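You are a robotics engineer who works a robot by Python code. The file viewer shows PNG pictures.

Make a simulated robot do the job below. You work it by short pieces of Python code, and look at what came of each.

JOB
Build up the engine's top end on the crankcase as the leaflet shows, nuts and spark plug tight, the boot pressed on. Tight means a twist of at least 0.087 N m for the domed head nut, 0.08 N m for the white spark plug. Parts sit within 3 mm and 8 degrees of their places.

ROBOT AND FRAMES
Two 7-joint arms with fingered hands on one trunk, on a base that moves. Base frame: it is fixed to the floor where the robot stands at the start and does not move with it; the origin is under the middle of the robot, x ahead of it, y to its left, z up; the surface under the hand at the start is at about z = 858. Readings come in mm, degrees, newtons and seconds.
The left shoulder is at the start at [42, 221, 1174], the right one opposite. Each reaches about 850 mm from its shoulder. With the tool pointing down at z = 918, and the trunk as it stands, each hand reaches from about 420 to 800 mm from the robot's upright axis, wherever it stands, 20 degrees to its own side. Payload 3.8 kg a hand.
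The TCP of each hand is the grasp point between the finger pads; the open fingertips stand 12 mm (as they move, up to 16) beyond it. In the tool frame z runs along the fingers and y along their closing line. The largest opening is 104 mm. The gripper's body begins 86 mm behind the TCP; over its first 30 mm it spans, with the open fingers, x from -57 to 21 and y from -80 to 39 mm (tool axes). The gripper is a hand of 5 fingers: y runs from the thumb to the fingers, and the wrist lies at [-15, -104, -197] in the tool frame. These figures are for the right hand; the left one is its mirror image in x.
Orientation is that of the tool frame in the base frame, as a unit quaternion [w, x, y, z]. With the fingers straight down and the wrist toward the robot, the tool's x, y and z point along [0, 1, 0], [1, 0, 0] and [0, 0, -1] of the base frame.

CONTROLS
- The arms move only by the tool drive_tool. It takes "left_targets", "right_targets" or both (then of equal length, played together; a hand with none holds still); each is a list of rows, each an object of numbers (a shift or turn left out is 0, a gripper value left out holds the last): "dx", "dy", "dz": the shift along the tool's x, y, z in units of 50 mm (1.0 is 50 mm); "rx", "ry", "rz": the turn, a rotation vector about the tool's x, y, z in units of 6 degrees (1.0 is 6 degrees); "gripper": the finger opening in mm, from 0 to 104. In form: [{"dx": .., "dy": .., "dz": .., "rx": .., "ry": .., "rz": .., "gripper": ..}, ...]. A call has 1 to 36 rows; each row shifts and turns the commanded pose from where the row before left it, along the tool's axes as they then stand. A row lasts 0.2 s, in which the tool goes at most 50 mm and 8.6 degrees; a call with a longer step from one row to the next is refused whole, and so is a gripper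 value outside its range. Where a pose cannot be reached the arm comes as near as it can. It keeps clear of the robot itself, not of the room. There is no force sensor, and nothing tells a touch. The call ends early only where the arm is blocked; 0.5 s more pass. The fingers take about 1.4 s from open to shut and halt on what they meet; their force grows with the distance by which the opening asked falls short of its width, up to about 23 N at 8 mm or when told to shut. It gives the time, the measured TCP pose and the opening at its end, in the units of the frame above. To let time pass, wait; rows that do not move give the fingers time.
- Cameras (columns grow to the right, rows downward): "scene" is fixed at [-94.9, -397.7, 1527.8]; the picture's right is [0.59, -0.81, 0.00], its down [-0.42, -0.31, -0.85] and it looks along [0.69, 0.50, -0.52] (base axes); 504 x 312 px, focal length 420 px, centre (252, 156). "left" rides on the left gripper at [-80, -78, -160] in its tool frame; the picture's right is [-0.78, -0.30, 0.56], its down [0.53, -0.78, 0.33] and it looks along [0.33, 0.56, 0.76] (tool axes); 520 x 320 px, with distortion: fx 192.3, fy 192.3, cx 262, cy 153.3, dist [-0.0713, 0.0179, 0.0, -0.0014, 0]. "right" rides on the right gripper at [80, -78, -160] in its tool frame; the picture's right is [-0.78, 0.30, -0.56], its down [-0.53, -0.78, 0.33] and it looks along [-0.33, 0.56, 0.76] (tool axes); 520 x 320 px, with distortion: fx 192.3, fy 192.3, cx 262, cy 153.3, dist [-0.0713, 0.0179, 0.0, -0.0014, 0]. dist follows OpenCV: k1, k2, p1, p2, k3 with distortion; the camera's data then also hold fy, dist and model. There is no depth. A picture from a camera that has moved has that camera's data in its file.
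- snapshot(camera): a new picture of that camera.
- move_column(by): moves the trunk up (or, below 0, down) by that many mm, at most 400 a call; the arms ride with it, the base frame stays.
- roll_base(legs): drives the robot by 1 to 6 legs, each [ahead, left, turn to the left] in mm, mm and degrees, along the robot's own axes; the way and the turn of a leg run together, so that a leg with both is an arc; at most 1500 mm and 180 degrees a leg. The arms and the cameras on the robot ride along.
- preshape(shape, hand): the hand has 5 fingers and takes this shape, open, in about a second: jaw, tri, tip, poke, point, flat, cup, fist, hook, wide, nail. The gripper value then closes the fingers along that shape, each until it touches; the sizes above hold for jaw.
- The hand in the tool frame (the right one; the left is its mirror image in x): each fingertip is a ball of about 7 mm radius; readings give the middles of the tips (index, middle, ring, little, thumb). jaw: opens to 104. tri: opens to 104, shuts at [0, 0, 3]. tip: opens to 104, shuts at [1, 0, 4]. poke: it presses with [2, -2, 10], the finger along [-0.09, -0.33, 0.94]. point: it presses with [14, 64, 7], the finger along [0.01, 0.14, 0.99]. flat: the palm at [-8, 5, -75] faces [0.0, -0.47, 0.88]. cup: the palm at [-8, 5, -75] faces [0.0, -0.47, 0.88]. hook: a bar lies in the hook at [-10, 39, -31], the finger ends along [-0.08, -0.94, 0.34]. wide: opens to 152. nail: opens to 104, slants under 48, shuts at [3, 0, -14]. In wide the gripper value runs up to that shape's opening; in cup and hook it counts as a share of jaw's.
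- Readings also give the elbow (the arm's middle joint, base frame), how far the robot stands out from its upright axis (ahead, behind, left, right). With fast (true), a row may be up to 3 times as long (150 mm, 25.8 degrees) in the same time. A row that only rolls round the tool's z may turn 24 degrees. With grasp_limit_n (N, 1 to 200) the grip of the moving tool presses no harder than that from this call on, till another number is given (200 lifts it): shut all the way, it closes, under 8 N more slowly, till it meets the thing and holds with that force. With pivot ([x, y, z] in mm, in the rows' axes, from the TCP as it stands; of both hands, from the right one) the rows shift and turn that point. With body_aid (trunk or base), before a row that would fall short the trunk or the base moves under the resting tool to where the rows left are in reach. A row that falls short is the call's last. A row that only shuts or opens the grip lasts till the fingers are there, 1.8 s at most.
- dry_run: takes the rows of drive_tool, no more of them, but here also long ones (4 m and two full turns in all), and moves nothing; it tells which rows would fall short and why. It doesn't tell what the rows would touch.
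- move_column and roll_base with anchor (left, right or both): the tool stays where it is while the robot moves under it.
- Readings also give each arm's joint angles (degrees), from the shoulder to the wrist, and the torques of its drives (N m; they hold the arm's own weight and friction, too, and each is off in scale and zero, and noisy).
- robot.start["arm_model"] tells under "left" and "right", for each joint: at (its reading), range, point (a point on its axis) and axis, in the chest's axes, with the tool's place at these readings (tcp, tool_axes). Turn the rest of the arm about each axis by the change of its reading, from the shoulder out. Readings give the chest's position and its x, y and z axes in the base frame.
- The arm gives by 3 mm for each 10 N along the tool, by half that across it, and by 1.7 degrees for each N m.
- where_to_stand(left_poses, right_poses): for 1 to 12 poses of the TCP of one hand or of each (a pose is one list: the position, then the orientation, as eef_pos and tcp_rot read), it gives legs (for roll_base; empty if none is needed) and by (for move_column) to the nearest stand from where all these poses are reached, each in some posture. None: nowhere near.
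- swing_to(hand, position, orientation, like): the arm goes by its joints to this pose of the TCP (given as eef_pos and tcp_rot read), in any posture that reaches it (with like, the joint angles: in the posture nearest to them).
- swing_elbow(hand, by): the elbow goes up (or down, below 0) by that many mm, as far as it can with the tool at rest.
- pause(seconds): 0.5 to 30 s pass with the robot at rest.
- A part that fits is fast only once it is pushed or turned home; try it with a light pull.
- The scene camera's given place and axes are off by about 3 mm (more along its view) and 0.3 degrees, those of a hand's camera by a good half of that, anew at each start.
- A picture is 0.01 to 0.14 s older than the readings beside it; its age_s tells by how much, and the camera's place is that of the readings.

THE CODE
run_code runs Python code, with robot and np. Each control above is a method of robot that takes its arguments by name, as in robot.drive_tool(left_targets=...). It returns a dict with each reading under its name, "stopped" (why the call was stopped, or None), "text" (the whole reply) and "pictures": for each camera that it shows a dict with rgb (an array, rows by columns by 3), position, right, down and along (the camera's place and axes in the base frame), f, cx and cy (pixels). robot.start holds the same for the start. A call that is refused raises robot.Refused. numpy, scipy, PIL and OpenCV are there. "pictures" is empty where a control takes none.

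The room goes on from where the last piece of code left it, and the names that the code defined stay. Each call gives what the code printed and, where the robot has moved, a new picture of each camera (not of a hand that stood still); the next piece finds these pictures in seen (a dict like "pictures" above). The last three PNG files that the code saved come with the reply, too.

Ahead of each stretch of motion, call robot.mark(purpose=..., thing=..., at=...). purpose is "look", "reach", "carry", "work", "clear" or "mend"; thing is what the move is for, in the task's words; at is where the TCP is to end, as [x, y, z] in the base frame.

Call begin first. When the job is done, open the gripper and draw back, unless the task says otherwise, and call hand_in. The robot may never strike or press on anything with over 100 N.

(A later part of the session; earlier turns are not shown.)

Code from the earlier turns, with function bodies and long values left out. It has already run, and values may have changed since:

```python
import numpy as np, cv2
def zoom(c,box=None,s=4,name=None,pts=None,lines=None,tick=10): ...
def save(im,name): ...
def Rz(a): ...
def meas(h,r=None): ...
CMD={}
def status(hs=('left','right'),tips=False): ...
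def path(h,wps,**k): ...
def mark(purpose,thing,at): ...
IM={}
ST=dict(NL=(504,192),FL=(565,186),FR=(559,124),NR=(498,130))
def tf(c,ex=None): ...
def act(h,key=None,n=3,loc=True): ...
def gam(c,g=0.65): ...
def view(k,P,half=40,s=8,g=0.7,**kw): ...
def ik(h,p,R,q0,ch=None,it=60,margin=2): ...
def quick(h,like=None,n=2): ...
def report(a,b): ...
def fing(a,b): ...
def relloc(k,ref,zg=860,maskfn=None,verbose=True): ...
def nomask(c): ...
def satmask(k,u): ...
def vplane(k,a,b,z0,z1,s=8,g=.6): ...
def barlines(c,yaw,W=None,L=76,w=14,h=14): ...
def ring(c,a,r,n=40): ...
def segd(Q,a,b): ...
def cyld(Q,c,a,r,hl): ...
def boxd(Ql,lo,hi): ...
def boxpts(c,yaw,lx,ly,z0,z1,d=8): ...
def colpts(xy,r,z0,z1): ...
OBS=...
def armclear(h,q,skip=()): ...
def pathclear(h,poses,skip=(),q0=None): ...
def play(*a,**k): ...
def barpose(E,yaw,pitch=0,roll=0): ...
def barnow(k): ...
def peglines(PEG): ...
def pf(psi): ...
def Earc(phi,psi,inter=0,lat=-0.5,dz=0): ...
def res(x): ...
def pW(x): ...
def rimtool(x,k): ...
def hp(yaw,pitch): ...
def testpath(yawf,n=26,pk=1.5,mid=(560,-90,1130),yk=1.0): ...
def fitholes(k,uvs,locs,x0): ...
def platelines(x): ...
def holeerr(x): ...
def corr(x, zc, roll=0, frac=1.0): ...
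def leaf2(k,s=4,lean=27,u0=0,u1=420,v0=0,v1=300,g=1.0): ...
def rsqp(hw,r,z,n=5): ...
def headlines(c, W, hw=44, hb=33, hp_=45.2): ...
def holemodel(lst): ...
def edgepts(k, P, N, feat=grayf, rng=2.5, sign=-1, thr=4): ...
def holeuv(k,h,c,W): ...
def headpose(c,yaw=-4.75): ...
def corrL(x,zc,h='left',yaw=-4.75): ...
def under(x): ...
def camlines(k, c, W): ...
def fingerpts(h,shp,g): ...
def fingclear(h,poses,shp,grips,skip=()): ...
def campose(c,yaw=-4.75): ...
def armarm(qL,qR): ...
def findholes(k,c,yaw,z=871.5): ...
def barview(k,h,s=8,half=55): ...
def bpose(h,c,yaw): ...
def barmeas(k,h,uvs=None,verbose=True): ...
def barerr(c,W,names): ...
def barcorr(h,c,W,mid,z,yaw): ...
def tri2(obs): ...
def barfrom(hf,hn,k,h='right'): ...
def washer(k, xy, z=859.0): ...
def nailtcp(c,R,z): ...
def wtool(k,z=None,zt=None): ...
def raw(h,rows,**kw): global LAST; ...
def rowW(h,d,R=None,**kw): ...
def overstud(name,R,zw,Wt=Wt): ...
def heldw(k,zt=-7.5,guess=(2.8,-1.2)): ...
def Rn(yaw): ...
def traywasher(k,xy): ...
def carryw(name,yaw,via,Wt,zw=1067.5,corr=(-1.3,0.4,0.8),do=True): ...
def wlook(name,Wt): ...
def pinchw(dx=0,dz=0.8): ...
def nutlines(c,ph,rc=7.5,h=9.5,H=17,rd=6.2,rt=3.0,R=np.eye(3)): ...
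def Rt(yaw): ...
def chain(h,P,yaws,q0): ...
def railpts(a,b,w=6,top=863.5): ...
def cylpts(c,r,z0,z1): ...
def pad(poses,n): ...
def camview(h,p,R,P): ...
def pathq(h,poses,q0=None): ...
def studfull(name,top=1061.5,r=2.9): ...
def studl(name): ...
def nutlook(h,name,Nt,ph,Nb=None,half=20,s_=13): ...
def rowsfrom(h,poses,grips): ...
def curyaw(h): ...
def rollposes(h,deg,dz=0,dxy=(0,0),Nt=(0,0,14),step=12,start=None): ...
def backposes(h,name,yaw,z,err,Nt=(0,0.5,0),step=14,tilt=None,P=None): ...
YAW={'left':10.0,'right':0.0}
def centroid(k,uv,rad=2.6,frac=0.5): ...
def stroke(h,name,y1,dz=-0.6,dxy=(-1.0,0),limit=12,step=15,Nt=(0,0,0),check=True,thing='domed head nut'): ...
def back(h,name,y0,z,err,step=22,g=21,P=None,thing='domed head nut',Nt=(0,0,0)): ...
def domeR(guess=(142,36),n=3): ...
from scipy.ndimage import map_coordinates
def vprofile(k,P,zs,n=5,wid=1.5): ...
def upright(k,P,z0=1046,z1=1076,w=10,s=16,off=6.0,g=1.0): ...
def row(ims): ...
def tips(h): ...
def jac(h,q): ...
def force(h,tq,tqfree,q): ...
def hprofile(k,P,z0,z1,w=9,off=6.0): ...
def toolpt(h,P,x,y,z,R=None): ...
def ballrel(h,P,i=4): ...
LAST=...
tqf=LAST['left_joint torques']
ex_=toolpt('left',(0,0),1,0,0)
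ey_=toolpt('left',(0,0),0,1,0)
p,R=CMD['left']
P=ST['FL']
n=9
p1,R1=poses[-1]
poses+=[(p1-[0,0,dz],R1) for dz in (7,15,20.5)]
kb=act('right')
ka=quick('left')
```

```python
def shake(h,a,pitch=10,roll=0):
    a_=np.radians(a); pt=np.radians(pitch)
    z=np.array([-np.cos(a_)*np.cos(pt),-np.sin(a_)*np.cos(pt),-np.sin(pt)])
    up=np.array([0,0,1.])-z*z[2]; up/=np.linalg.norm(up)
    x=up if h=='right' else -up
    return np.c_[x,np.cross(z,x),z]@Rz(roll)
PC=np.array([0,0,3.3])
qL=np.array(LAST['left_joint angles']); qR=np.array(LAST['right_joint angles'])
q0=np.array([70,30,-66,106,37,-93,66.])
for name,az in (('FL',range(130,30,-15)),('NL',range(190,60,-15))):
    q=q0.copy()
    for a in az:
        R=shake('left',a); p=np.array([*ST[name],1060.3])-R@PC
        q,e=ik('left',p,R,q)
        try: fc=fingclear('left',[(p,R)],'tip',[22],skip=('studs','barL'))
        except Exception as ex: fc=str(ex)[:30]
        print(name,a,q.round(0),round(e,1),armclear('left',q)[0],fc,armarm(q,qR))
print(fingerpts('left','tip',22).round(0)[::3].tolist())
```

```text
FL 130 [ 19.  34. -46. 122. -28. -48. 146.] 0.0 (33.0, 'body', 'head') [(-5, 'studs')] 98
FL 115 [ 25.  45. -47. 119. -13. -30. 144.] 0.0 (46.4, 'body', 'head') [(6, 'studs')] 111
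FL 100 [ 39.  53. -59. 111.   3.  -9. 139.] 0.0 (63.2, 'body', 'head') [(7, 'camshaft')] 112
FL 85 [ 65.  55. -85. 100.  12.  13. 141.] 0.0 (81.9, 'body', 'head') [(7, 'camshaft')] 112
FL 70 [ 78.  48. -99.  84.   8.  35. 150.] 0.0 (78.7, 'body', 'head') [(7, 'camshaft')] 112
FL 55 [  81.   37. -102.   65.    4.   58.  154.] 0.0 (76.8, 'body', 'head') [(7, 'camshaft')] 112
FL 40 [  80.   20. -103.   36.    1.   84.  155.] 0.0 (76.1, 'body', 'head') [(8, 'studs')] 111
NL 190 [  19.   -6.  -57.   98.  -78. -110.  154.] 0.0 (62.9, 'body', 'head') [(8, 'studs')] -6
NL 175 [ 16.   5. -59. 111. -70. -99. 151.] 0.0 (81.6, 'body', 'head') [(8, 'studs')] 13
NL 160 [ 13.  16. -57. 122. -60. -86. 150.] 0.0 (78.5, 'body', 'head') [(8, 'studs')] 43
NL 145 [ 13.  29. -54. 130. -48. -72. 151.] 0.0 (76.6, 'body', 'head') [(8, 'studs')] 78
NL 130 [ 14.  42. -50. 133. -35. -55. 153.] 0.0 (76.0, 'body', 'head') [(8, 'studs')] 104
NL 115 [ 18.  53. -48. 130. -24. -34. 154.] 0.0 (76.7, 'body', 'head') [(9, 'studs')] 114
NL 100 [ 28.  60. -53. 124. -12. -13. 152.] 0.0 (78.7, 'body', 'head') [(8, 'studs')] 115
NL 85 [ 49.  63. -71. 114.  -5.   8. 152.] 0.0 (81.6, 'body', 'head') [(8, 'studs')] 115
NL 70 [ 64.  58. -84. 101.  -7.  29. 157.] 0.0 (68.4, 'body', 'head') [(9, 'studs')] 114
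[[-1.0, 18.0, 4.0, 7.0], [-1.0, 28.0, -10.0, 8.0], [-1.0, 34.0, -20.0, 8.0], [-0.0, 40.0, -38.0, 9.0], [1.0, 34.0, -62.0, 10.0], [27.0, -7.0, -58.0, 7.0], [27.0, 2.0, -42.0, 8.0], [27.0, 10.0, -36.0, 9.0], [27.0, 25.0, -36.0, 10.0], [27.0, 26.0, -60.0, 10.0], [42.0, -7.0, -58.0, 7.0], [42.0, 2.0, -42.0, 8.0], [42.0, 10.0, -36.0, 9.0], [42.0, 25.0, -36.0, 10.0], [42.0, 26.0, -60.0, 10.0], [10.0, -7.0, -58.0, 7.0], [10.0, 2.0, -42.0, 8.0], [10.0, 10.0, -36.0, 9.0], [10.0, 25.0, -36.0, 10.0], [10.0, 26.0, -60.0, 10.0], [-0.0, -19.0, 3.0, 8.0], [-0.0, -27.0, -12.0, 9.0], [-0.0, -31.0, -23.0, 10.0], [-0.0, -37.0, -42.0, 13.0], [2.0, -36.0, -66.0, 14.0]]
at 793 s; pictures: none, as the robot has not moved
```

```python
def shpose(h,P,a,z,back=0,pitch=10,roll=0,dy=0):
    R=shake(h,a,pitch,roll); return np.array([P[0],P[1],z])-R@(PC+[0,-dy,back]),R
p,R=CMD['left']; P=ST['FL']
wps=[(p+[0,0,24],R)]
for a,pt,bk,zz in ((-10,88,0,1092),(35,80,5,1094),(75,55,20,1090),(100,25,32,1072),(108,10,32,1061)):
    wps.append(shpose('left',P,a,zz,bk,pt))
poses=path('left',wps,v=25,w=13,blend=8)
print(len(poses),pathclear('left',poses),min(fingclear('left',poses[3:],'tip',[23]*(len(poses)-3))))
qs=pathq('left',poses); print(min(armarm(q,qR) for q in qs))
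rows=rowsfrom('left',poses,[23]*len(poses)); print(max(6*np.linalg.norm([w.get('rx',0),w.get('ry',0),w.get('rz',0)]) for w in rows))
d=robot.dry_run(left_targets=rows); print(d['text'][:300])
```

```text
17 ((86.0, 'body', 'head', 16, 0.0), array([ 35.,  59., -57., 119., -17., -19., 160.])) (14, 'barL')
93
13.034729362872376
every row is in reach
left fingertips at the last pose, as now bent (base frame): [[572.0, 219.0, 1067.0], [534.0, 262.0, 1067.0], [528.0, 271.0, 1053.0], [524.0, 279.0, 1043.0], [534.0, 208.0, 1067.0]]
at 793 s; pictures: scene
```

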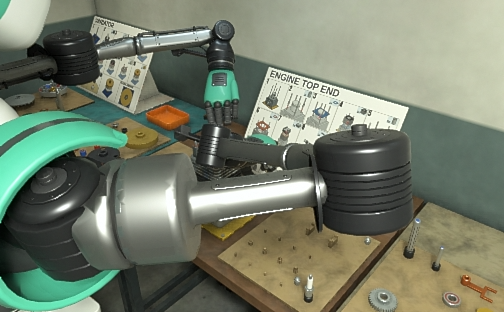

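```python
mark('reach','domed head nut',poses[-1][0].round(0).tolist())
r=raw('left',rows,fast=True); status()
ka=act('left'); kb=act('right'); k,v=domeR((142,38))
save(row([upright('R495',ST['FL']),upright(kb,ST['FL']),upright(ka,ST['FL'],z0=1044,z1=1078,w=12)]),'a.png')
```

```text
left pos [ 552.4  217.5 1067.5] err [-0.32 -1.1   0.37] rot err [-0.04 -0.22 -0.41] grip 22.9 tip q [ 34.  58. -55. 119. -15. -18. 158.]
right pos [ 527.4   29.  1024.1] err [-0.6 -1.  -1.9] rot err [-0.04  0.37 -0.25] grip 23.9 tri q [ 105.   53. -119.  130. -157.   69.  -81.]
t 796.6 stopped None
L510 n 72 ex [-0.35  0.32 -1.18  0.09  0.02  0.05] sd [0.35 0.22 0.35] med 0.07
   L510 tool [ 552.05  217.82 1066.32] - cmd [-0.67 -0.79 -0.81] rot [ 0.25 -0.24 -0.66]
R511 n 73 ex [ 0.73  0.28  0.53 -0.01 -0.06  0.08] sd [0.13 0.17 0.34] med 0.12
   R511 tool [ 528.13   29.28 1024.63] - cmd [ 0.13 -0.72 -1.37] rot [ 0.19  0.32 -0.18]
R514 dome [141.7   38.18] rel v [-53.45 -53.48 -53.41]
at 797 s; pictures: scene, left, a.png
```

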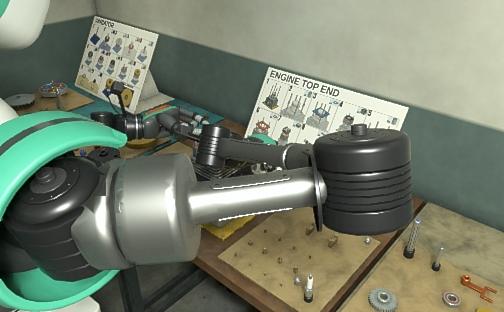

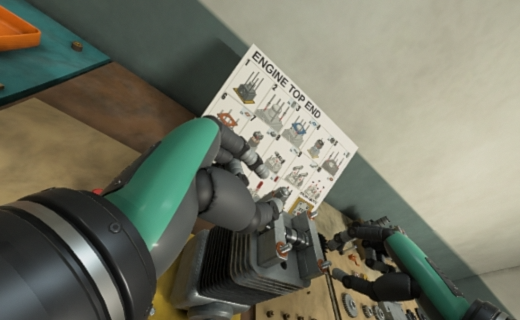

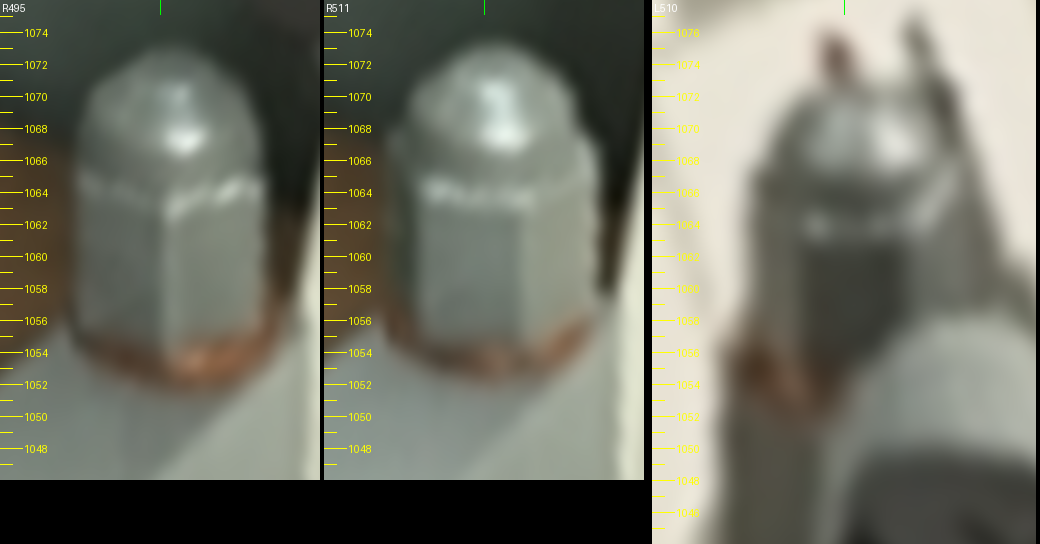

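```python
P=ST['FL']; e1=np.array([-0.5,-0.9,0])
poses=[shpose('left',P,a,z,bk) for a,z,bk in ((107,1060.5,22),(106,1060.8,10),(105,1061.3,2),(105,1061.3,0))]
poses=[(p_-e1,R_) for p_,R_ in poses]
mark('reach','domed head nut',poses[-1][0].round(0).tolist())
r=raw('left',rowsfrom('left',poses,[23]*4)); print(tips('left')); AZ={'left':105}
ka=act('left'); kb=act('right')
def balls(h,k):
    pk,Rk=tf(k)[:2]; t=LAST[h+'_fingertips']; return [pk+Rk@np.array(t[i]) for i in (0,4)]
b=balls('left',ka); print(np.round(b,1),(b[0]+b[1])/2-[*P,0])
save(row([upright(kb,ST['FL'],w=22,z1=1080),upright(ka,ST['FL'],z0=1044,z1=1078,w=16)]),'a.png')
```

```text
idx [-0.2, 18.7, 4.0] th [-0.2, -20.3, 2.5] w 22.9 err [-1.  -2.9  2.3] tq [-0.45, 0.48, 0.01]
L515 n 71 ex [ 0.84  1.46 -2.4   0.08  0.    0.05] sd [0.3  0.22 0.34] med 0.09
   L515 tool [ 562.94  188.16 1061.8 ] - cmd [-0.18 -1.42 -0.08] rot [ 0.01 -0.16 -0.23]
R516 n 72 ex [0.6  0.33 0.83 0.01 0.01 0.04] sd [0.13 0.18 0.33] med 0.12
   R516 tool [ 528.2    29.33 1024.73] - cmd [ 0.2  -0.67 -1.27] rot [ 0.17  0.38 -0.18]
[[ 582.   189.1 1061.4]
 [ 543.9  180.6 1061.5]] [  -0.47   -0.72 1061.43]
at 798 s; pictures: scene, left, a.png
```

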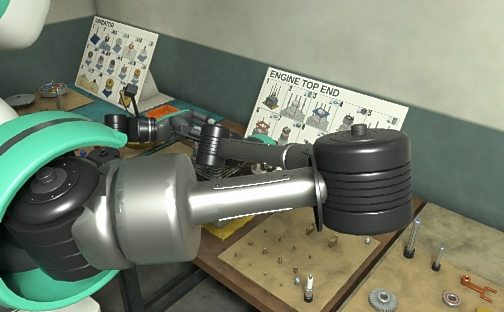

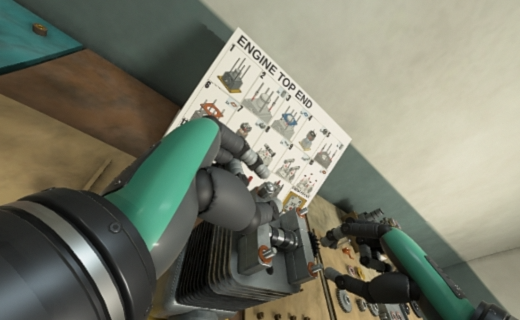

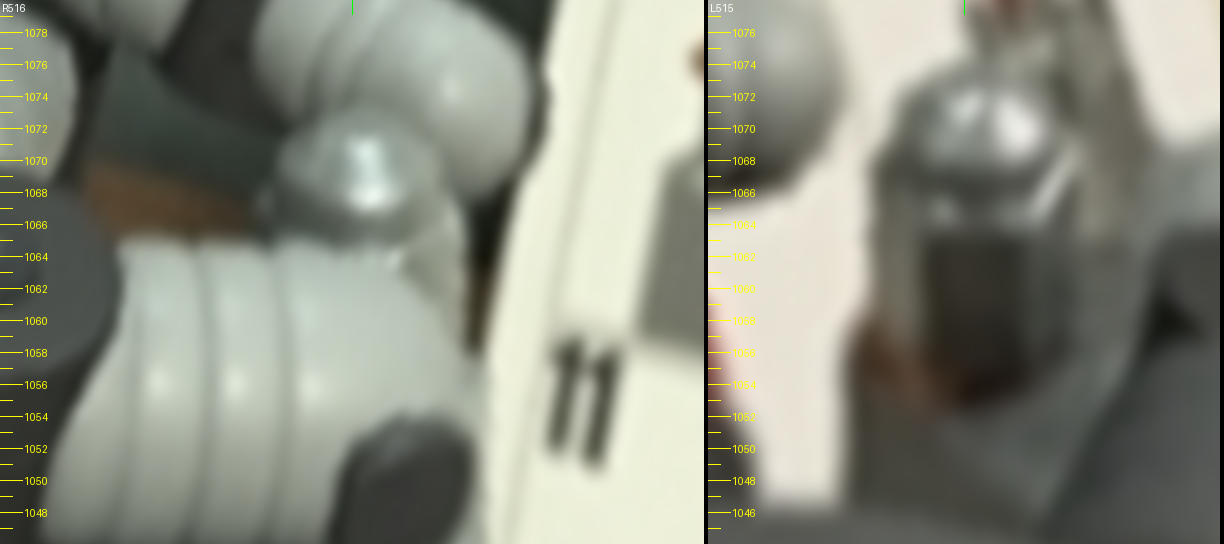

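```python
def swing(h,P,a0,a1,z,e,step=8,roll=0,pitch=10,back=0):
    n=int(np.ceil(abs(a1-a0)/step))+1; w=np.ones(n); w[0]=w[-1]=0.5; t=np.cumsum(w)/w.sum()
    out=[shpose(h,P,a0+(a1-a0)*u,z,back,pitch,roll) for u in t]
    return [(p_-e,R_) for p_,R_ in out]
e1=np.array([-0.6,-1.5,0])
p_,R_=shpose('left',P,105,1060.3,0,10,-5)
mark('work','domed head nut',p_.round(0).tolist())
r=raw('left',rowsfrom('left',[(p_-e1,R_)],[23])+[dict(gripper=0),dict(),dict()],grasp_limit_n=12); print(tips('left'))
poses=swing('left',P,105,52,1060.3,e1,roll=-5)
r=raw('left',rowsfrom('left',poses,[0]*len(poses))); print(tips('left'),np.round(LAST['left_joint angles']))
kb0=act('right')
r=raw('left',[dict(gripper=23),dict()]); print(tips('left'))
ka=act('left'); kb=act('right')
save(row([upright(kb0,ST['FL'],w=18,z1=1080,s=13),upright(kb,ST['FL'],w=14,z1=1080,s=13),upright(ka,ST['FL'],z0=1046,z1=1080,w=14,s=13)]),'a.png')
```

```text
idx [-2.3, 9.9, 3.6] th [0.4, -10.4, 3.4] w 7.0 err [-0.2 -3.   0.6] tq [-0.47, 0.58, 0.14]
idx [-2.3, 9.9, 3.6] th [-0.9, -12.6, 2.7] w 6.6 err [-0.3 -1.9  2. ] tq [1.63, 0.49, 0.16] [  85.   34. -108.   62.    5.   60.  158.]
R517 n 69 ex [ 0.72  0.15  0.59  0.   -0.06  0.05] sd [0.13 0.17 0.35] med 0.11
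   R517 tool [ 528.22   28.85 1024.39] - cmd [ 0.22 -1.15 -1.61] rot [ 0.18  0.31 -0.16]
idx [-0.8, 19.4, 3.9] th [0.3, -19.9, 3.4] w 24.3 err [ 0.1 -0.4  1.7] tq [0.87, 0.45, 0.04]
L518 n 78 ex [ 1.24  0.34 -0.94  0.02 -0.   -0.04] sd [0.15 0.11 0.18] med 0.15
   L518 tool [ 567.44  189.54 1061.66] - cmd [ 1.38 -0.06  0.79] rot [-0.07 -0.15 -0.52]
R519 n 70 ex [0.59 0.25 0.89 0.   0.01 0.04] sd [0.13 0.18 0.33] med 0.12
   R519 tool [ 528.19   29.25 1024.79] - cmd [ 0.19 -0.75 -1.21] rot [ 0.17  0.38 -0.19]
at 804 s; pictures: scene, left, a.png
```

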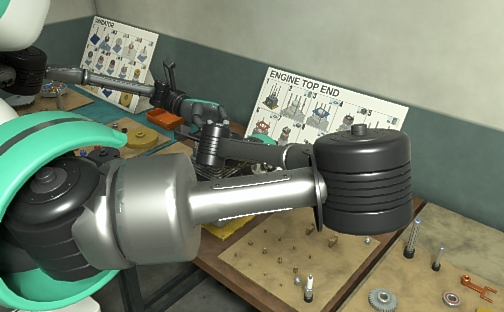

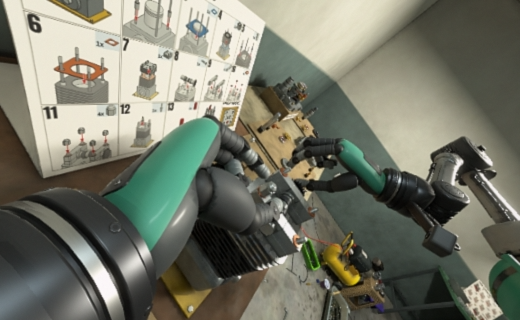

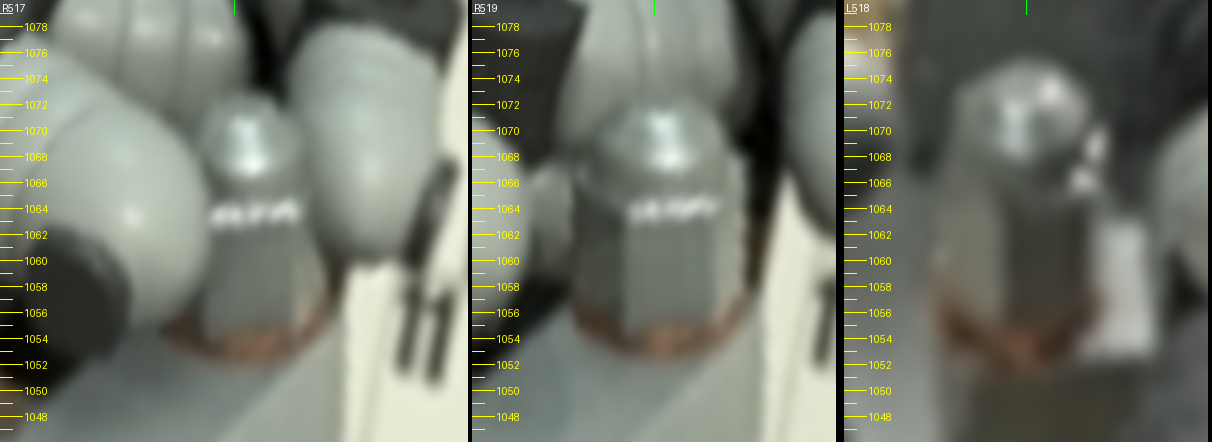

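```python
e1=np.array([0.2,-1.0,0]); P=ST['FL']
def swing(h,P,a0,a1,z,e,step=8,roll=0,pitch=10,back=0,roll0=None,z0=None):
    n=int(np.ceil(abs(a1-a0)/step))+1; w=np.ones(n); w[0]=w[-1]=0.5; t=np.cumsum(w)/w.sum()
    roll0=roll if roll0 is None else roll0; z0=z if z0 is None else z0
    out=[shpose(h,P,a0+(a1-a0)*u,z0+(z-z0)*u,back,pitch,roll0+(roll-roll0)*u) for u in t]
    return [(p_-e,R_) for p_,R_ in out]
poses=swing('left',P,52,113,1059.3,e1,roll=-11,roll0=-5,z0=1060.3,step=12)
print(min(fingclear('left',poses,'tip',[23]*len(poses))),pathclear('left',poses)[0])
mark('reach','domed head nut',poses[-1][0].round(0).tolist())
r=raw('left',rowsfrom('left',poses,[23]*len(poses)),fast=True); print(tips('left'))
mark('work','domed head nut',poses[-1][0].round(0).tolist())
poses=swing('left',P,113,50,1059.3,e1,roll=-11)
r=raw('left',[dict(gripper=0),dict(),dict()]+rowsfrom('left',poses,[0]*len(poses)),grasp_limit_n=14); print(tips('left'),np.round(LAST['left_joint angles']))
kb0=quick('right')
r=raw('left',[dict(gripper=23),dict()]); print(tips('left'))
ka=act('left'); kb=act('right')
save(row([upright(kb0,ST['FL'],w=18,z1=1080,s=13),upright(kb,ST['FL'],w=14,z1=1080,s=13),upright(ka,ST['FL'],z0=1046,z1=1080,w=14,s=13)]),'a.png')
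```

```text
(3, 'barL') (49.3, 'body', 'head', 6, 0.0)
idx [-0.8, 19.4, 3.9] th [0.3, -19.9, 3.4] w 24.3 err [-1.5 -1.9  0.5] tq [-0.69, 0.52, 0.1]
STOPPED stopped in row 6 (left hand): the arm was blocked; the commanded pose is now the measured one
idx [-3.2, -3.4, 1.6] th [4.0, -6.3, 2.9] w 0.1 err [-3.9 11.8  5.4] tq [-0.01, 0.96, -0.13] [ 36.  53. -55. 120.   1. -29. 150.]
idx [0.0, 19.1, 4.3] th [0.1, -19.3, 2.9] w 24.4 err [-3.1 10.1  3.9] tq [-0.55, 0.63, 0.09]
L521 n 84 ex [ 0.09 -0.14 -1.19  0.15 -0.02 -0.08] sd [0.27 0.2  0.31] med 0.10
   L521 tool [ 562.29  198.96 1062.61] - cmd [-3.06  9.93  2.73] rot [-0.08 -0.74 60.56]
R522 n 73 ex [-0.39  0.28 -0.   -0.03  0.1   0.08] sd [0.13 0.17 0.33] med 0.11
   R522 tool [ 528.01   29.48 1024.8 ] - cmd [ 0.01 -0.52 -1.2 ] rot [ 0.16  0.3  -0.19]
at 810 s; pictures: scene, left, a.png
```

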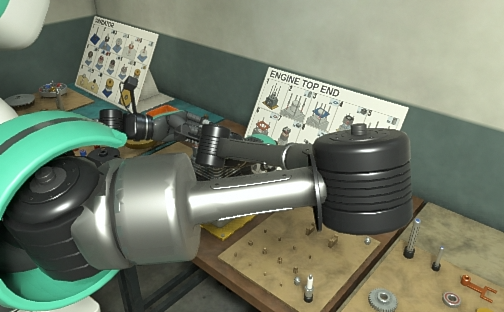

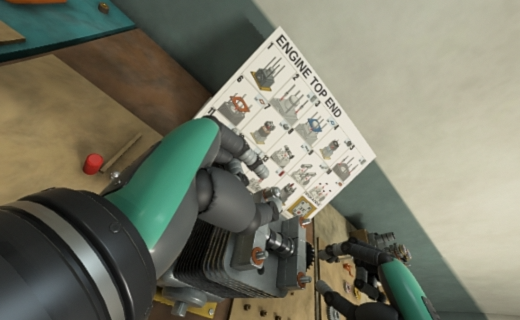

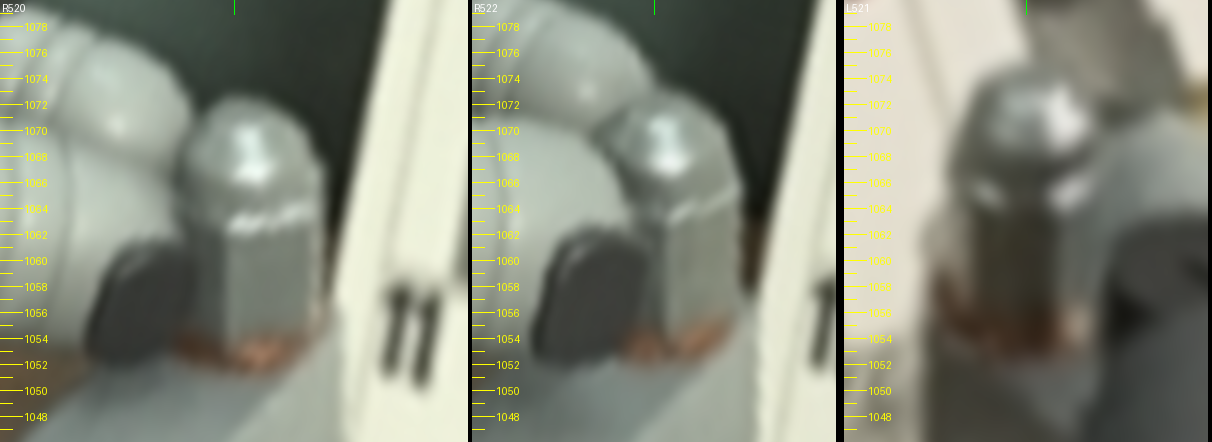

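```python
pm,Rm=meas('left'); CMD['left']=(CMD['left'][0]+[-3.9,11.8,5.4],Rm.copy())
_raw=raw
def raw(h,rows,**kw):
    r=_raw(h,rows,**kw)
    if r['stopped']:
        CMD[h]=tuple(np.array(a) for a in meas(h)); print('resynced')
    return r
k,v=domeR((142,38))
def fclear(h,poses,shp,g,skip=()):
    out=[]
    for p_,R_ in poses:
        f=fingerpts(h,shp,g); Pw=p_+f[:,:3]@R_.T; best=(1e9,'',0)
        for n_,O in OBS.items():
            if n_ in skip: continue
            d=np.sqrt(((Pw[:,None]-O[None])**2).sum(2)).min(1)-f[:,3]; i=d.argmin()
            if d[i]<best[0]: best=(round(float(d[i]),1),n_,f[i,:3].round(0).tolist())
        out.append(best)
    return out
OBS['studs0']=OBS.get('studs0',OBS['studs'])
O=OBS.pop('studs0'); OBS['studs']=O[O[:,2]<1045]
for n_ in ST: OBS['s'+n_]=cylpts(ST[n_],2.9,1053,1063)
for pt in (10,15,20):
    for a in (115,100,85,70,55,45):
        po=[shpose('left',ST['FL'],a,1061.5,-12.7,pt,-4)]
        print(pt,a,fclear('left',po,'tip',23,skip=('sFL','barL')),fclear('left',po,'tip',0,skip=('sFL','barL')),fclear('left',po,'tip',0,skip=[n_ for n_ in OBS if n_!='barL']))
print(OBS['head'].min(0),OBS['head'].max(0),OBS['barL'].max(0))
```

```text
R525 dome [141.95  38.49] rel v [-53.51 -53.5  -53.52]
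10 115 [(2.4, 'sNL', [-0.0, -37.0, -42.0])] [(7.4, 'head', [42.0, 5.0, -36.0])] [(2.9, 'barL', [-0.0, -15.0, -7.0])]
10 100 [(7.7, 'camshaft', [-0.0, -22.0, -2.0])] [(8.9, 'camshaft', [-0.0, -18.0, -12.0])] [(2.3, 'barL', [-0.0, -11.0, -2.0])]
10 85 [(7.0, 'camshaft', [-0.0, -20.0, 3.0])] [(9.0, 'camshaft', [-0.0, -18.0, -12.0])] [(1.8, 'barL', [-0.0, -11.0, -2.0])]
10 70 [(6.7, 'camshaft', [-0.0, -20.0, 3.0])] [(7.4, 'head', [42.0, 15.0, -36.0])] [(1.4, 'barL', [-0.0, -8.0, 3.0])]
10 55 [(5.5, 'head', [42.0, 10.0, -36.0])] [(5.5, 'head', [42.0, 10.0, -36.0])] [(1.0, 'barL', [-0.0, -8.0, 3.0])]
10 45 [(5.0, 'head', [42.0, 5.0, -36.0])] [(5.0, 'head', [42.0, 5.0, -36.0])] [(1.3, 'barL', [-0.0, -8.0, 3.0])]
15 115 [(3.7, 'sNL', [-0.0, -37.0, -42.0])] [(8.6, 'sNL', [-0.0, -32.0, -42.0])] [(2.4, 'barL', [-0.0, -11.0, -2.0])]
15 100 [(7.1, 'camshaft', [-0.0, -22.0, -2.0])] [(9.1, 'camshaft', [-0.0, -18.0, -12.0])] [(1.7, 'barL', [-0.0, -11.0, -2.0])]
15 85 [(5.9, 'camshaft', [-0.0, -20.0, 3.0])] [(9.0, 'camshaft', [-0.0, -15.0, -7.0])] [(1.1, 'barL', [-0.0, -11.0, -2.0])]
15 70 [(5.6, 'camshaft', [-0.0, -20.0, 3.0])] [(8.9, 'camshaft', [-0.0, -11.0, -2.0])] [(0.3, 'barL', [-0.0, -8.0, 3.0])]
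15 55 [(5.7, 'camshaft', [-0.0, -20.0, 3.0])] [(7.8, 'camshaft', [-0.0, -8.0, 3.0])] [(-0.1, 'barL', [-0.0, -8.0, 3.0])]
15 45 [(5.6, 'camshaft', [-0.0, -20.0, 3.0])] [(7.3, 'camshaft', [-0.0, -8.0, 3.0])] [(0.2, 'barL', [-0.0, -8.0, 3.0])]
20 115 [(5.4, 'sNL', [-0.0, -37.0, -42.0])] [(9.7, 'camshaft', [-0.0, -18.0, -12.0])] [(1.4, 'barL', [-1.0, 7.0, 4.0])]
20 100 [(6.3, 'camshaft', [-0.0, -20.0, 3.0])] [(9.3, 'camshaft', [-0.0, -18.0, -12.0])] [(0.9, 'barL', [-1.0, 7.0, 4.0])]
20 85 [(4.9, 'camshaft', [-0.0, -20.0, 3.0])] [(8.8, 'camshaft', [-0.0, -15.0, -7.0])] [(0.3, 'barL', [-0.0, -8.0, 3.0])]
20 70 [(4.6, 'camshaft', [-0.0, -20.0, 3.0])] [(8.4, 'camshaft', [-0.0, -8.0, 3.0])] [(-0.7, 'barL', [-0.0, -8.0, 3.0])]
20 55 [(4.6, 'camshaft', [-0.0, -20.0, 3.0])] [(7.0, 'camshaft', [-0.0, -8.0, 3.0])] [(-1.1, 'barL', [-0.0, -8.0, 3.0])]
20 45 [(4.6, 'camshaft', [-0.0, -20.0, 3.0])] [(6.5, 'camshaft', [-0.0, -8.0, 3.0])] [(-0.8, 'barL', [-0.0, -8.0, 3.0])]
[481.31 108.44 990.  ] [ 578.52  205.66 1037.  ] [ 571.    198.26 1051.  ]
at 810 s; pictures: none, as the robot has not moved
```

```python
P=ST['FL']; e1=np.array([0.2,-1.0,0.3]); ZV=1062.0
poses=[shpose('left',P,a,z,bk,10,rl) for a,z,bk,rl in ((109,1062,3,-7),(108,1062.5,-7,-4),(108,1062.3,-12.7,-4))]
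poses=[(p_-e1,R_) for p_,R_ in poses]
mark('reach','domed head nut',poses[-1][0].round(0).tolist())
r=raw('left',rowsfrom('left',poses,[24]*3)); print(tips('left')); tqf=LAST['left_joint torques']
ka=act('left'); pk,Rk=tf(ka)[:2]; print('nut in tool',Rk.T@(np.array([*P,1061])-pk))
mark('work','domed head nut',poses[-1][0].round(0).tolist())
p_,R_=shpose('left',P,108,ZV,-7,10,-4)
r=raw('left',[dict(gripper=0),dict()]+rowsfrom('left',[(p_-e1,R_)],[0]),grasp_limit_n=200); print(tips('left'),'F',force('left',LAST['left_joint torques'],tqf,LAST['left_joint angles']).round(1))
ka=act('left'); pk,Rk=tf(ka)[:2]; print('nut in tool',Rk.T@(np.array([*P,1061])-pk)); kb=quick('right')
save(row([upright(kb,ST['FL'],w=22,z1=1080,s=13),view(ka,np.array([*P,1060]),half=24,s=9)]),'a.png')
```

```text
idx [0.0, 19.1, 4.3] th [0.3, -20.0, 2.8] w 24.4 err [ 1.9 -0.9 -2.3] tq [-0.47, 0.73, 0.08]
L526 n 75 ex [-0.61  0.63 -0.21  0.02 -0.03 -0.09] sd [0.27 0.22 0.31] med 0.10
   L526 tool [ 567.39  177.43 1057.89] - cmd [ 1.27 -0.31 -2.48] rot [ 0.33  0.2  -0.26]
nut in tool [-1.36 -1.38 -9.34]
idx [-1.2, 3.0, 2.6] th [-0.1, -5.9, 2.3] w 0.2 err [ 2.5 -8.  -1.8] tq [-0.62, -0.17, 0.1] F [ 0.5  0.5 -8.9]
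L527 n 77 ex [-0.47  0.22 -1.94  0.12  0.01 -0.01] sd [0.27 0.21 0.31] med 0.10
   L527 tool [ 566.43  175.32 1057.36] - cmd [ 2.04 -7.76 -3.7 ] rot [ 0.3   0.26 -0.47]
nut in tool [ -1.68   0.12 -11.13]
at 813 s; pictures: scene, left, a.png
```

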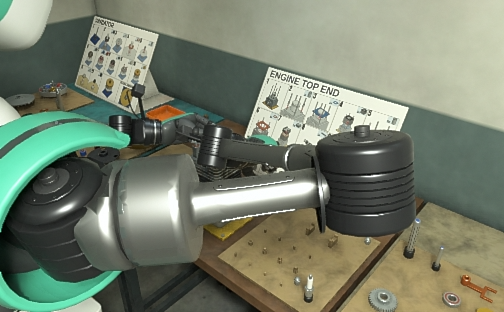

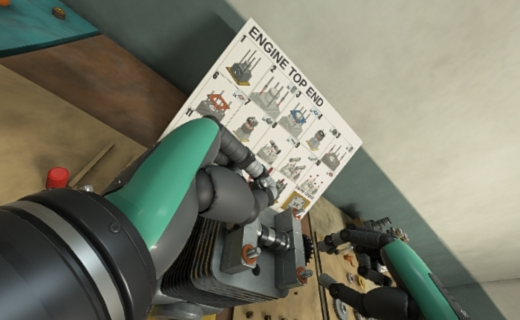

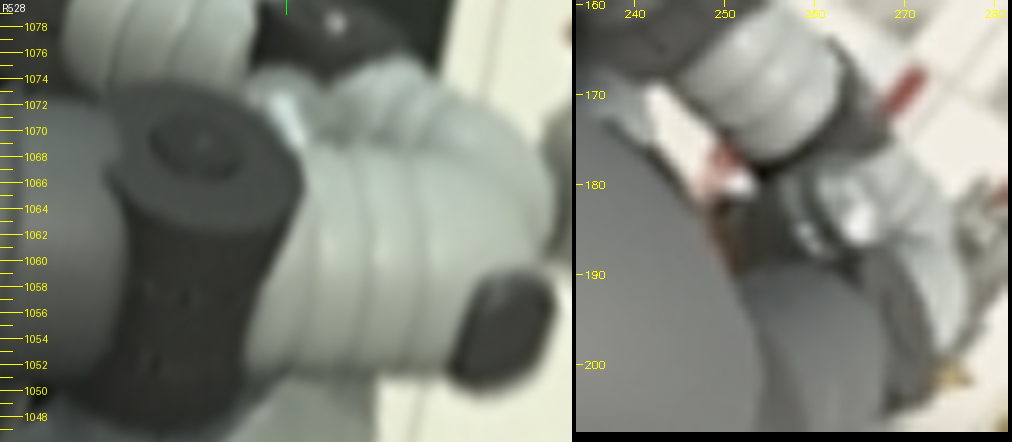

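```python
e1=np.array([1.0,-1.0,-1.2])
poses=swing('left',P,108,52,ZV,e1,roll=-4,back=-7)
mark('work','domed head nut',poses[-1][0].round(0).tolist())
r=raw('left',rowsfrom('left',poses,[0]*len(poses))); print(tips('left'),np.round(LAST['left_joint angles'])); tq1=LAST['left_joint torques']; q1=LAST['left_joint angles']
kb0=quick('right')
if not r['stopped']:
    p_,R_=shpose('left',P,52,ZV,-12.7,10,-4)
    r=raw('left',rowsfrom('left',[(p_-e1,R_)],[0])+[dict(gripper=24),dict()],grasp_limit_n=20); print(tips('left'),'F was',force('left',tq1,LAST['left_joint torques'],q1).round(1))
ka=act('left'); kb=act('right')
save(row([upright(kb0,ST['FL'],w=18,z1=1080,s=13),upright(kb,ST['FL'],w=14,z1=1080,s=13),upright(ka,ST['FL'],z0=1046,z1=1080,w=14,s=13)]),'a.png')
```

```text
idx [-1.5, 1.1, 2.7] th [0.1, -7.8, 1.2] w 0.4 err [-2.9 -8.6 -1.4] tq [1.04, 0.03, 0.15] [  84.   35. -107.   65.    5.   59.  157.]
idx [-0.1, 18.5, 4.3] th [-0.1, -19.8, 2.8] w 24.1 err [ 2.3 -1.1 -2.4] tq [0.86, 0.45, 0.07] F was [  0.7  -2.9 -10. ]
L530 n 74 ex [ 1.32  0.52 -0.17 -0.06 -0.02 -0.17] sd [0.15 0.11 0.22] med 0.11
   L530 tool [ 560.42  178.62 1059.03] - cmd [ 3.66 -0.63 -2.54] rot [ 0.03  0.21 -0.4 ]
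R531 n 66 ex [ 0.11 -0.45 -0.11 -0.07  0.09  0.04] sd [0.14 0.19 0.34] med 0.11
   R531 tool [ 528.11   29.15 1024.69] - cmd [ 0.11 -0.85 -1.31] rot [ 0.18  0.35 -0.17]
at 817 s; pictures: scene, left, a.png
```

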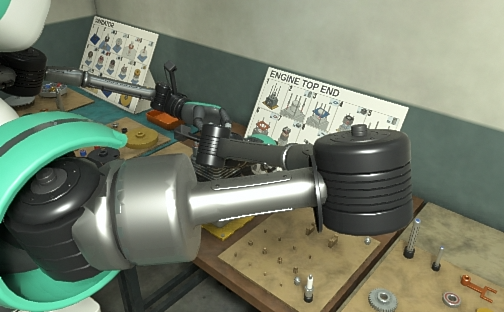

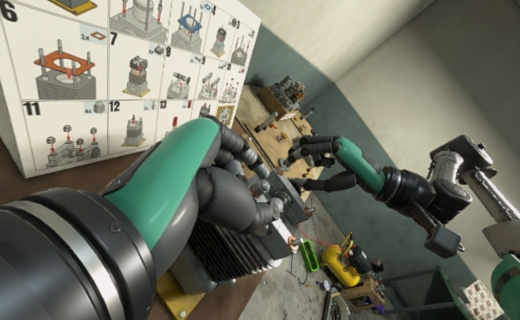

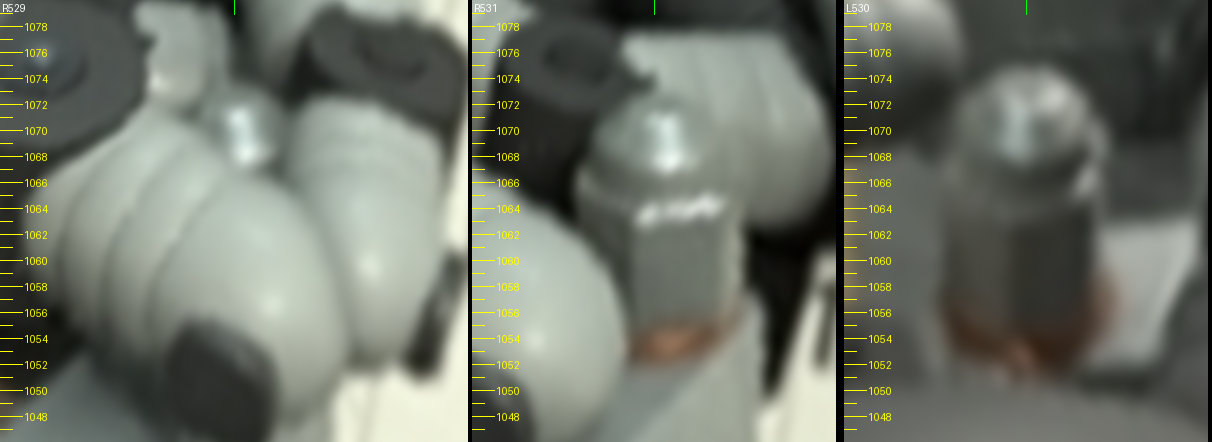

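```python
def vstroke(h,P,a0,a1,e0,e1,zv=1062.0,step=14,pull=-7,roll=-4,pitch=10,depth=-12.7,thing='domed head nut',pre=None):
    rl=roll if h=='left' else -roll
    if pre is not None:
        poses=swing(h,P,pre,a0,zv,e0,roll=rl,back=depth,step=14,pitch=pitch)
        mark('reach',thing,poses[-1][0].round(0).tolist())
        r=raw(h,rowsfrom(h,poses,[24]*len(poses)),fast=True); print('ready',tips(h))
        if r['stopped']: return r
    p_,R_=shpose(h,P,a0,zv,pull,pitch,rl)
    n=int(np.ceil(abs(a1-a0)/step))+1; w=np.ones(n); w[0]=w[-1]=0.5; t=np.cumsum(w)/w.sum()
    poses=[(p_-e0,R_)]
    for u in t:
        p2,R2=shpose(h,P,a0+(a1-a0)*u,zv,pull,pitch,rl); poses.append((p2-(e0+(e1-e0)*u),R2))
    mark('work',thing,poses[-1][0].round(0).tolist())
    r=raw(h,[dict(gripper=0),dict()]+rowsfrom(h,poses,[0]*len(poses)),fast=True,grasp_limit_n=200); print('end',tips(h))
    tq1=LAST[h+'_joint torques']; q1=LAST[h+'_joint angles']
    r=raw(h,[dict(gripper=26),dict()]); print('open',tips(h),'F was',force(h,tq1,LAST[h+'_joint torques'],q1).round(1))
    return r
eA=np.array([1.0,-1.0,-1.5]); eB=np.array([2.5,-0.5,-1.8])
r=vstroke('left',P,108,52,eA,eB,pre=52)
ka=act('left'); kb=act('right')
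save(row([upright('R495',ST['FL'],z1=1080,s=13),upright(kb,ST['FL'],w=14,z1=1080,s=13),upright(ka,ST['FL'],z0=1046,z1=1080,w=14,s=13)]),'a.png')
```

```text
ready idx [-0.1, 18.5, 4.3] th [-0.1, -19.8, 2.8] w 24.3 err [ 1.6 -3.7 -0.4] tq [-0.37, 0.72, 0.03]
end idx [-3.0, -1.7, 0.7] th [3.6, -1.4, 1.3] w 0.3 err [-6.4 -8.8  3.2] tq [0.04, -2.08, -0.1]
open idx [-0.6, 20.2, 4.4] th [-0.5, -20.8, 2.4] w 26.5 err [ 1.1 -1.2 -0.6] tq [0.9, 0.48, 0.07] F was [  9.4   4.4 -10. ]
L532 n 77 ex [ 1.55  0.09 -1.   -0.03  0.05 -0.08] sd [0.15 0.11 0.22] med 0.14
   L532 tool [ 561.35  182.09 1061.6 ] - cmd [ 2.63 -1.08 -1.55] rot [ 0.21  0.13 -0.11]
R533 n 67 ex [ 0.67 -0.27 -0.84 -0.04 -0.01  0.04] sd [0.13 0.17 0.34] med 0.13
   R533 tool [ 528.77   29.33 1024.06] - cmd [ 0.77 -0.67 -1.94] rot [ 0.2   0.28 -0.17]
at 824 s; pictures: scene, left, a.png
```

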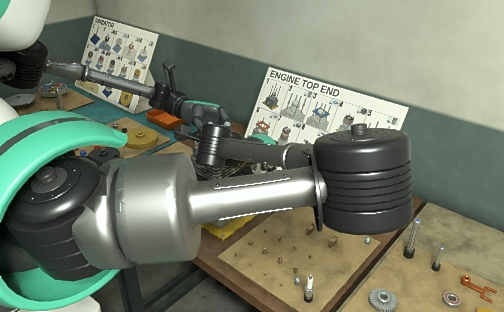

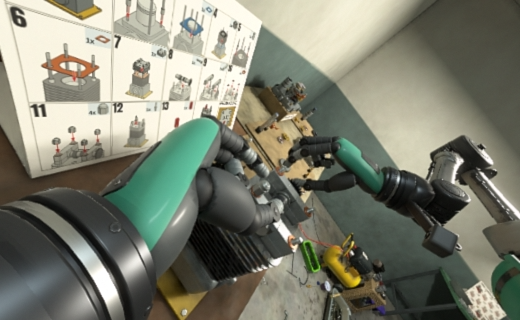

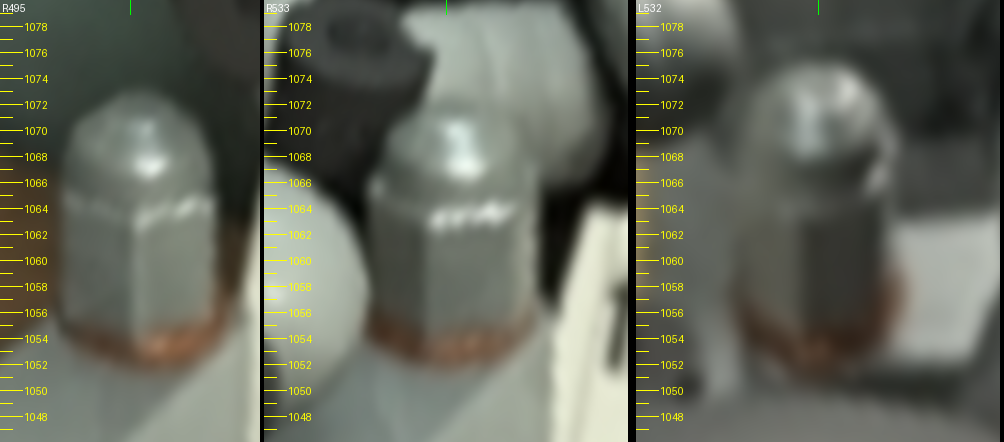

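```python
from scipy.optimize import minimize
def shiftbetween(k1,k2,uvc,ru,rv):
    U,V=np.meshgrid(np.arange(uvc[0]-ru,uvc[0]+ru+.1,0.5),np.arange(uvc[1]-rv,uvc[1]+rv+.1,0.5))
    g1=IM[k1]['rgb'].astype(float); g2=IM[k2]['rgb'].astype(float)
    def samp(g,d): 
        a=np.concatenate([map_coordinates(g[:,:,c],[V.ravel()+d[1],U.ravel()+d[0]],order=3) for c in range(3)]); a=a.reshape(3,-1); a=a-a.mean(1,keepdims=True); return a.ravel()/np.linalg.norm(a)
    a=samp(g1,(0,0)); best=None
    res=minimize(lambda d:-a@samp(g2,d),[0.1,0.1],method='Nelder-Mead',options=dict(xatol=0.01,fatol=1e-6,initial_simplex=[[0,0],[0.7,0],[0,0.7]]))
    return res.x.round(2),round(-res.fun,3)
for k1,k2 in (('R531','R533'),('R519','R531'),('R519','R533')):
    print(k1,k2,'hex top',shiftbetween(k1,k2,(140,41.5),4,3),'dome',shiftbetween(k1,k2,(141.5,36),3,3.5),'washer',shiftbetween(k1,k2,(136,55.5),4,2),'FR',shiftbetween(k1,k2,(199,97),8,8),'NL',shiftbetween(k1,k2,(62,68),12,6))
save(row([zoom(gam(k,0.9),(124,26,152,60),s=15) for k in ('R519','R531','R533')]),'a.png')
```

```text
R531 R533 hex top (array([-0.16,  0.17]), np.float64(0.966)) dome (array([-0.1 ,  0.25]), np.float64(0.987)) washer (array([-0.04,  0.13]), np.float64(0.959)) FR (array([0.07, 0.27]), np.float64(0.99)) NL (array([-0.27,  0.28]), np.float64(0.983))
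R519 R531 hex top (array([0.02, 0.01]), np.float64(0.968)) dome (array([0.08, 0.03]), np.float64(0.967)) washer (array([-0.02,  0.12]), np.float64(0.958)) FR (array([0.06, 0.23]), np.float64(0.987)) NL (array([-0.02,  0.35]), np.float64(0.987))
R519 R533 hex top (array([0.03, 0.24]), np.float64(0.97)) dome (array([-0.01,  0.3 ]), np.float64(0.984)) washer (array([-0.44,  0.12]), np.float64(0.973)) FR (array([0.13, 0.53]), np.float64(0.972)) NL (array([-0.27,  0.67]), np.float64(0.976))
at 824 s; pictures: a.png
```

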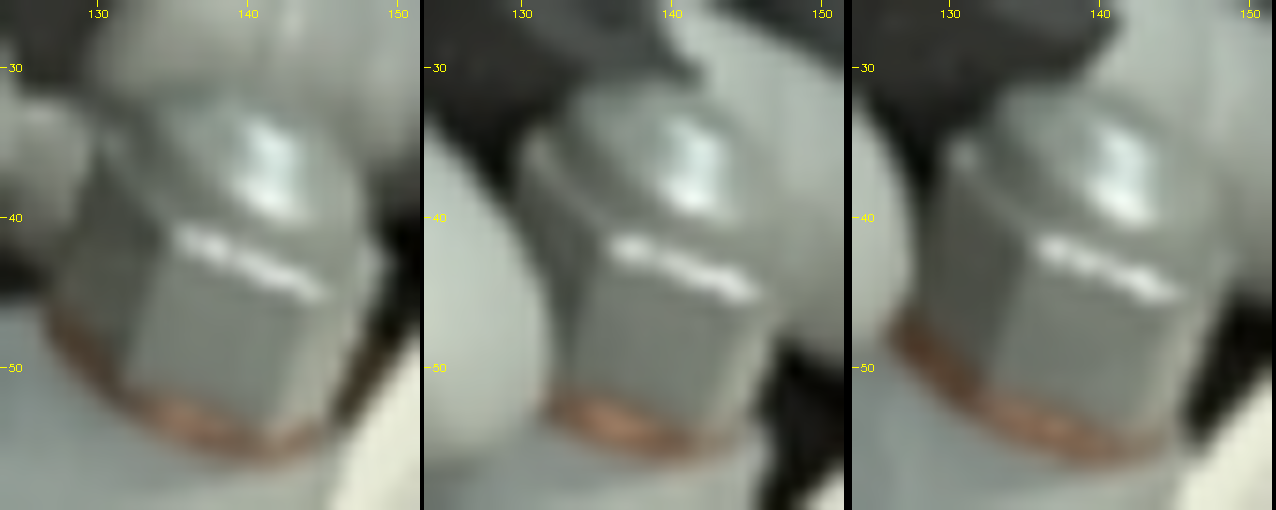

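```python
eB=np.array([2.5,-0.8,-1.5])
poses=[shpose('left',P,52,1062.3,bk,10,-4,dy=dy) for bk,dy in ((-11,6),(-8,10.5),(0,10.5),(8,10.5),(16,10.5))]
poses=[(p_-eB,R_) for p_,R_ in poses]
print(poses[1][1].T@(np.array([*P,1062])-poses[1][0]-eB))
mark('work','domed head nut',poses[-1][0].round(0).tolist())
r=raw('left',rowsfrom('left',poses,[26]*len(poses))); print(tips('left'))
ka=act('left'); kb=act('right'); k,v=domeR((142,38))
save(row([upright('R495',ST['FL'],z1=1080,s=13),upright(kb,ST['FL'],w=14,z1=1080,s=13),upright(ka,ST['FL'],z0=1046,z1=1080,w=14,s=13)]),'a.png')
```

```text
[  0.29 -10.48  -4.65]
idx [-0.6, 20.2, 4.4] th [-0.5, -20.8, 2.4] w 26.4 err [-0.3 -1.7 -1.2] tq [0.89, 0.38, 0.04]
L534 n 75 ex [ 2.19  0.56 -0.88 -0.04  0.04 -0.07] sd [0.14 0.1  0.22] med 0.12
   L534 tool [ 582.89  193.86 1064.32] - cmd [ 1.9  -1.11 -2.11] rot [ 0.16  0.06 -0.13]
R535 n 69 ex [ 0.69 -0.17 -0.36 -0.07  0.09  0.03] sd [0.14 0.18 0.34] med 0.11
   R535 tool [ 528.49   29.13 1024.54] - cmd [ 0.49 -0.87 -1.46] rot [ 0.19  0.36 -0.17]
R538 dome [141.41  37.72] rel v [-53.9  -53.9  -53.88]
at 825 s; pictures: scene, left, a.png
```

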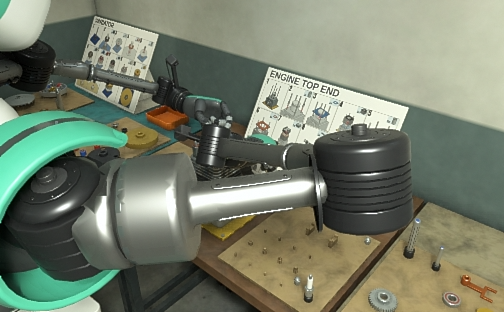

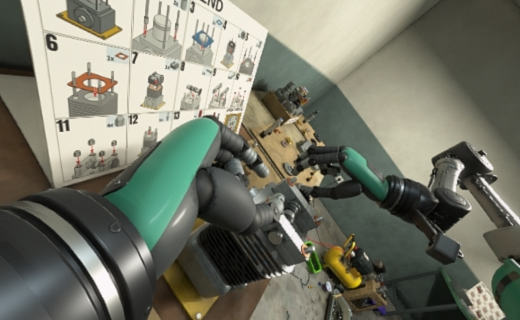

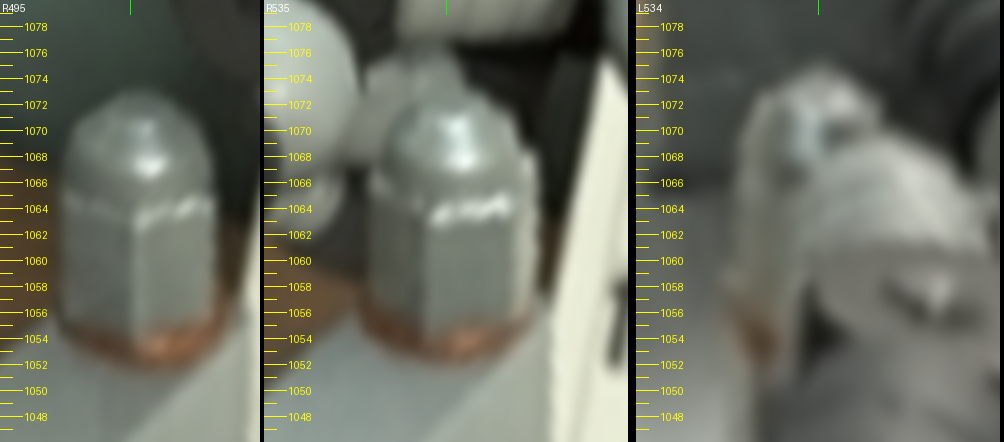

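```python
eB=np.array([2.0,-1.0,-1.6])
poses=[shpose('left',P,a,z,bk,10,rl,dy=dy) for a,z,bk,rl,dy in ((56,1062,15,-6,3),(60,1061.2,8,-8,0),(62,1060.8,1,-8,0),(62,1060.8,-1.5,-8,0))]
poses=[(p_-eB,R_) for p_,R_ in poses]
sw=swing('left',P,62,30,1060.8,eB,roll=-8,back=-1.5,step=16)
d=robot.dry_run(left_targets=rowsfrom('left',poses+sw,[20]*len(poses+sw))); print(d['text'][:100])
mark('reach','domed head nut',poses[-1][0].round(0).tolist())
r=raw('left',rowsfrom('left',poses,[26,24,20,20])); print(tips('left'))
ka=act('left'); kb=act('right'); pk,Rk=tf(ka)[:2]; print('nut in tool',Rk.T@(np.array([*P,1061])-pk),np.round(balls('left',ka),1))
save(row([upright(kb,ST['FL'],w=22,z1=1080,s=13),upright(ka,ST['FL'],z0=1046,z1=1080,w=16,s=13)]),'a.png')
```

```text
left hand would fall short: row 7 (row 7: the arm is stretched; short by 0.0 mm and 3.0 degrees; the
idx [-1.2, 14.0, 2.5] th [-0.3, -14.3, 1.8] w 19.8 err [ 0.2 -2.2 -0.2] tq [0.62, 0.59, 0.03]
L539 n 83 ex [ 2.11  1.42 -1.9   0.11  0.06 -0.02] sd [0.15 0.11 0.18] med 0.13
   L539 tool [ 564.61  187.32 1060.6 ] - cmd [ 2.32 -0.79 -2.11] rot [ 0.31  0.17 -0.26]
R540 n 70 ex [ 0.5  -0.23 -0.31 -0.08  0.09  0.03] sd [0.13 0.18 0.34] med 0.11
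   R540 tool [ 528.2    29.27 1024.69] - cmd [ 0.2  -0.73 -1.31] rot [ 0.16  0.36 -0.18]
nut in tool [-0.74 -0.28  2.01] [[ 575.9  178.6 1059.3]
 [ 551.2  192.1 1062.6]]
at 826 s; pictures: scene, left, a.png
```

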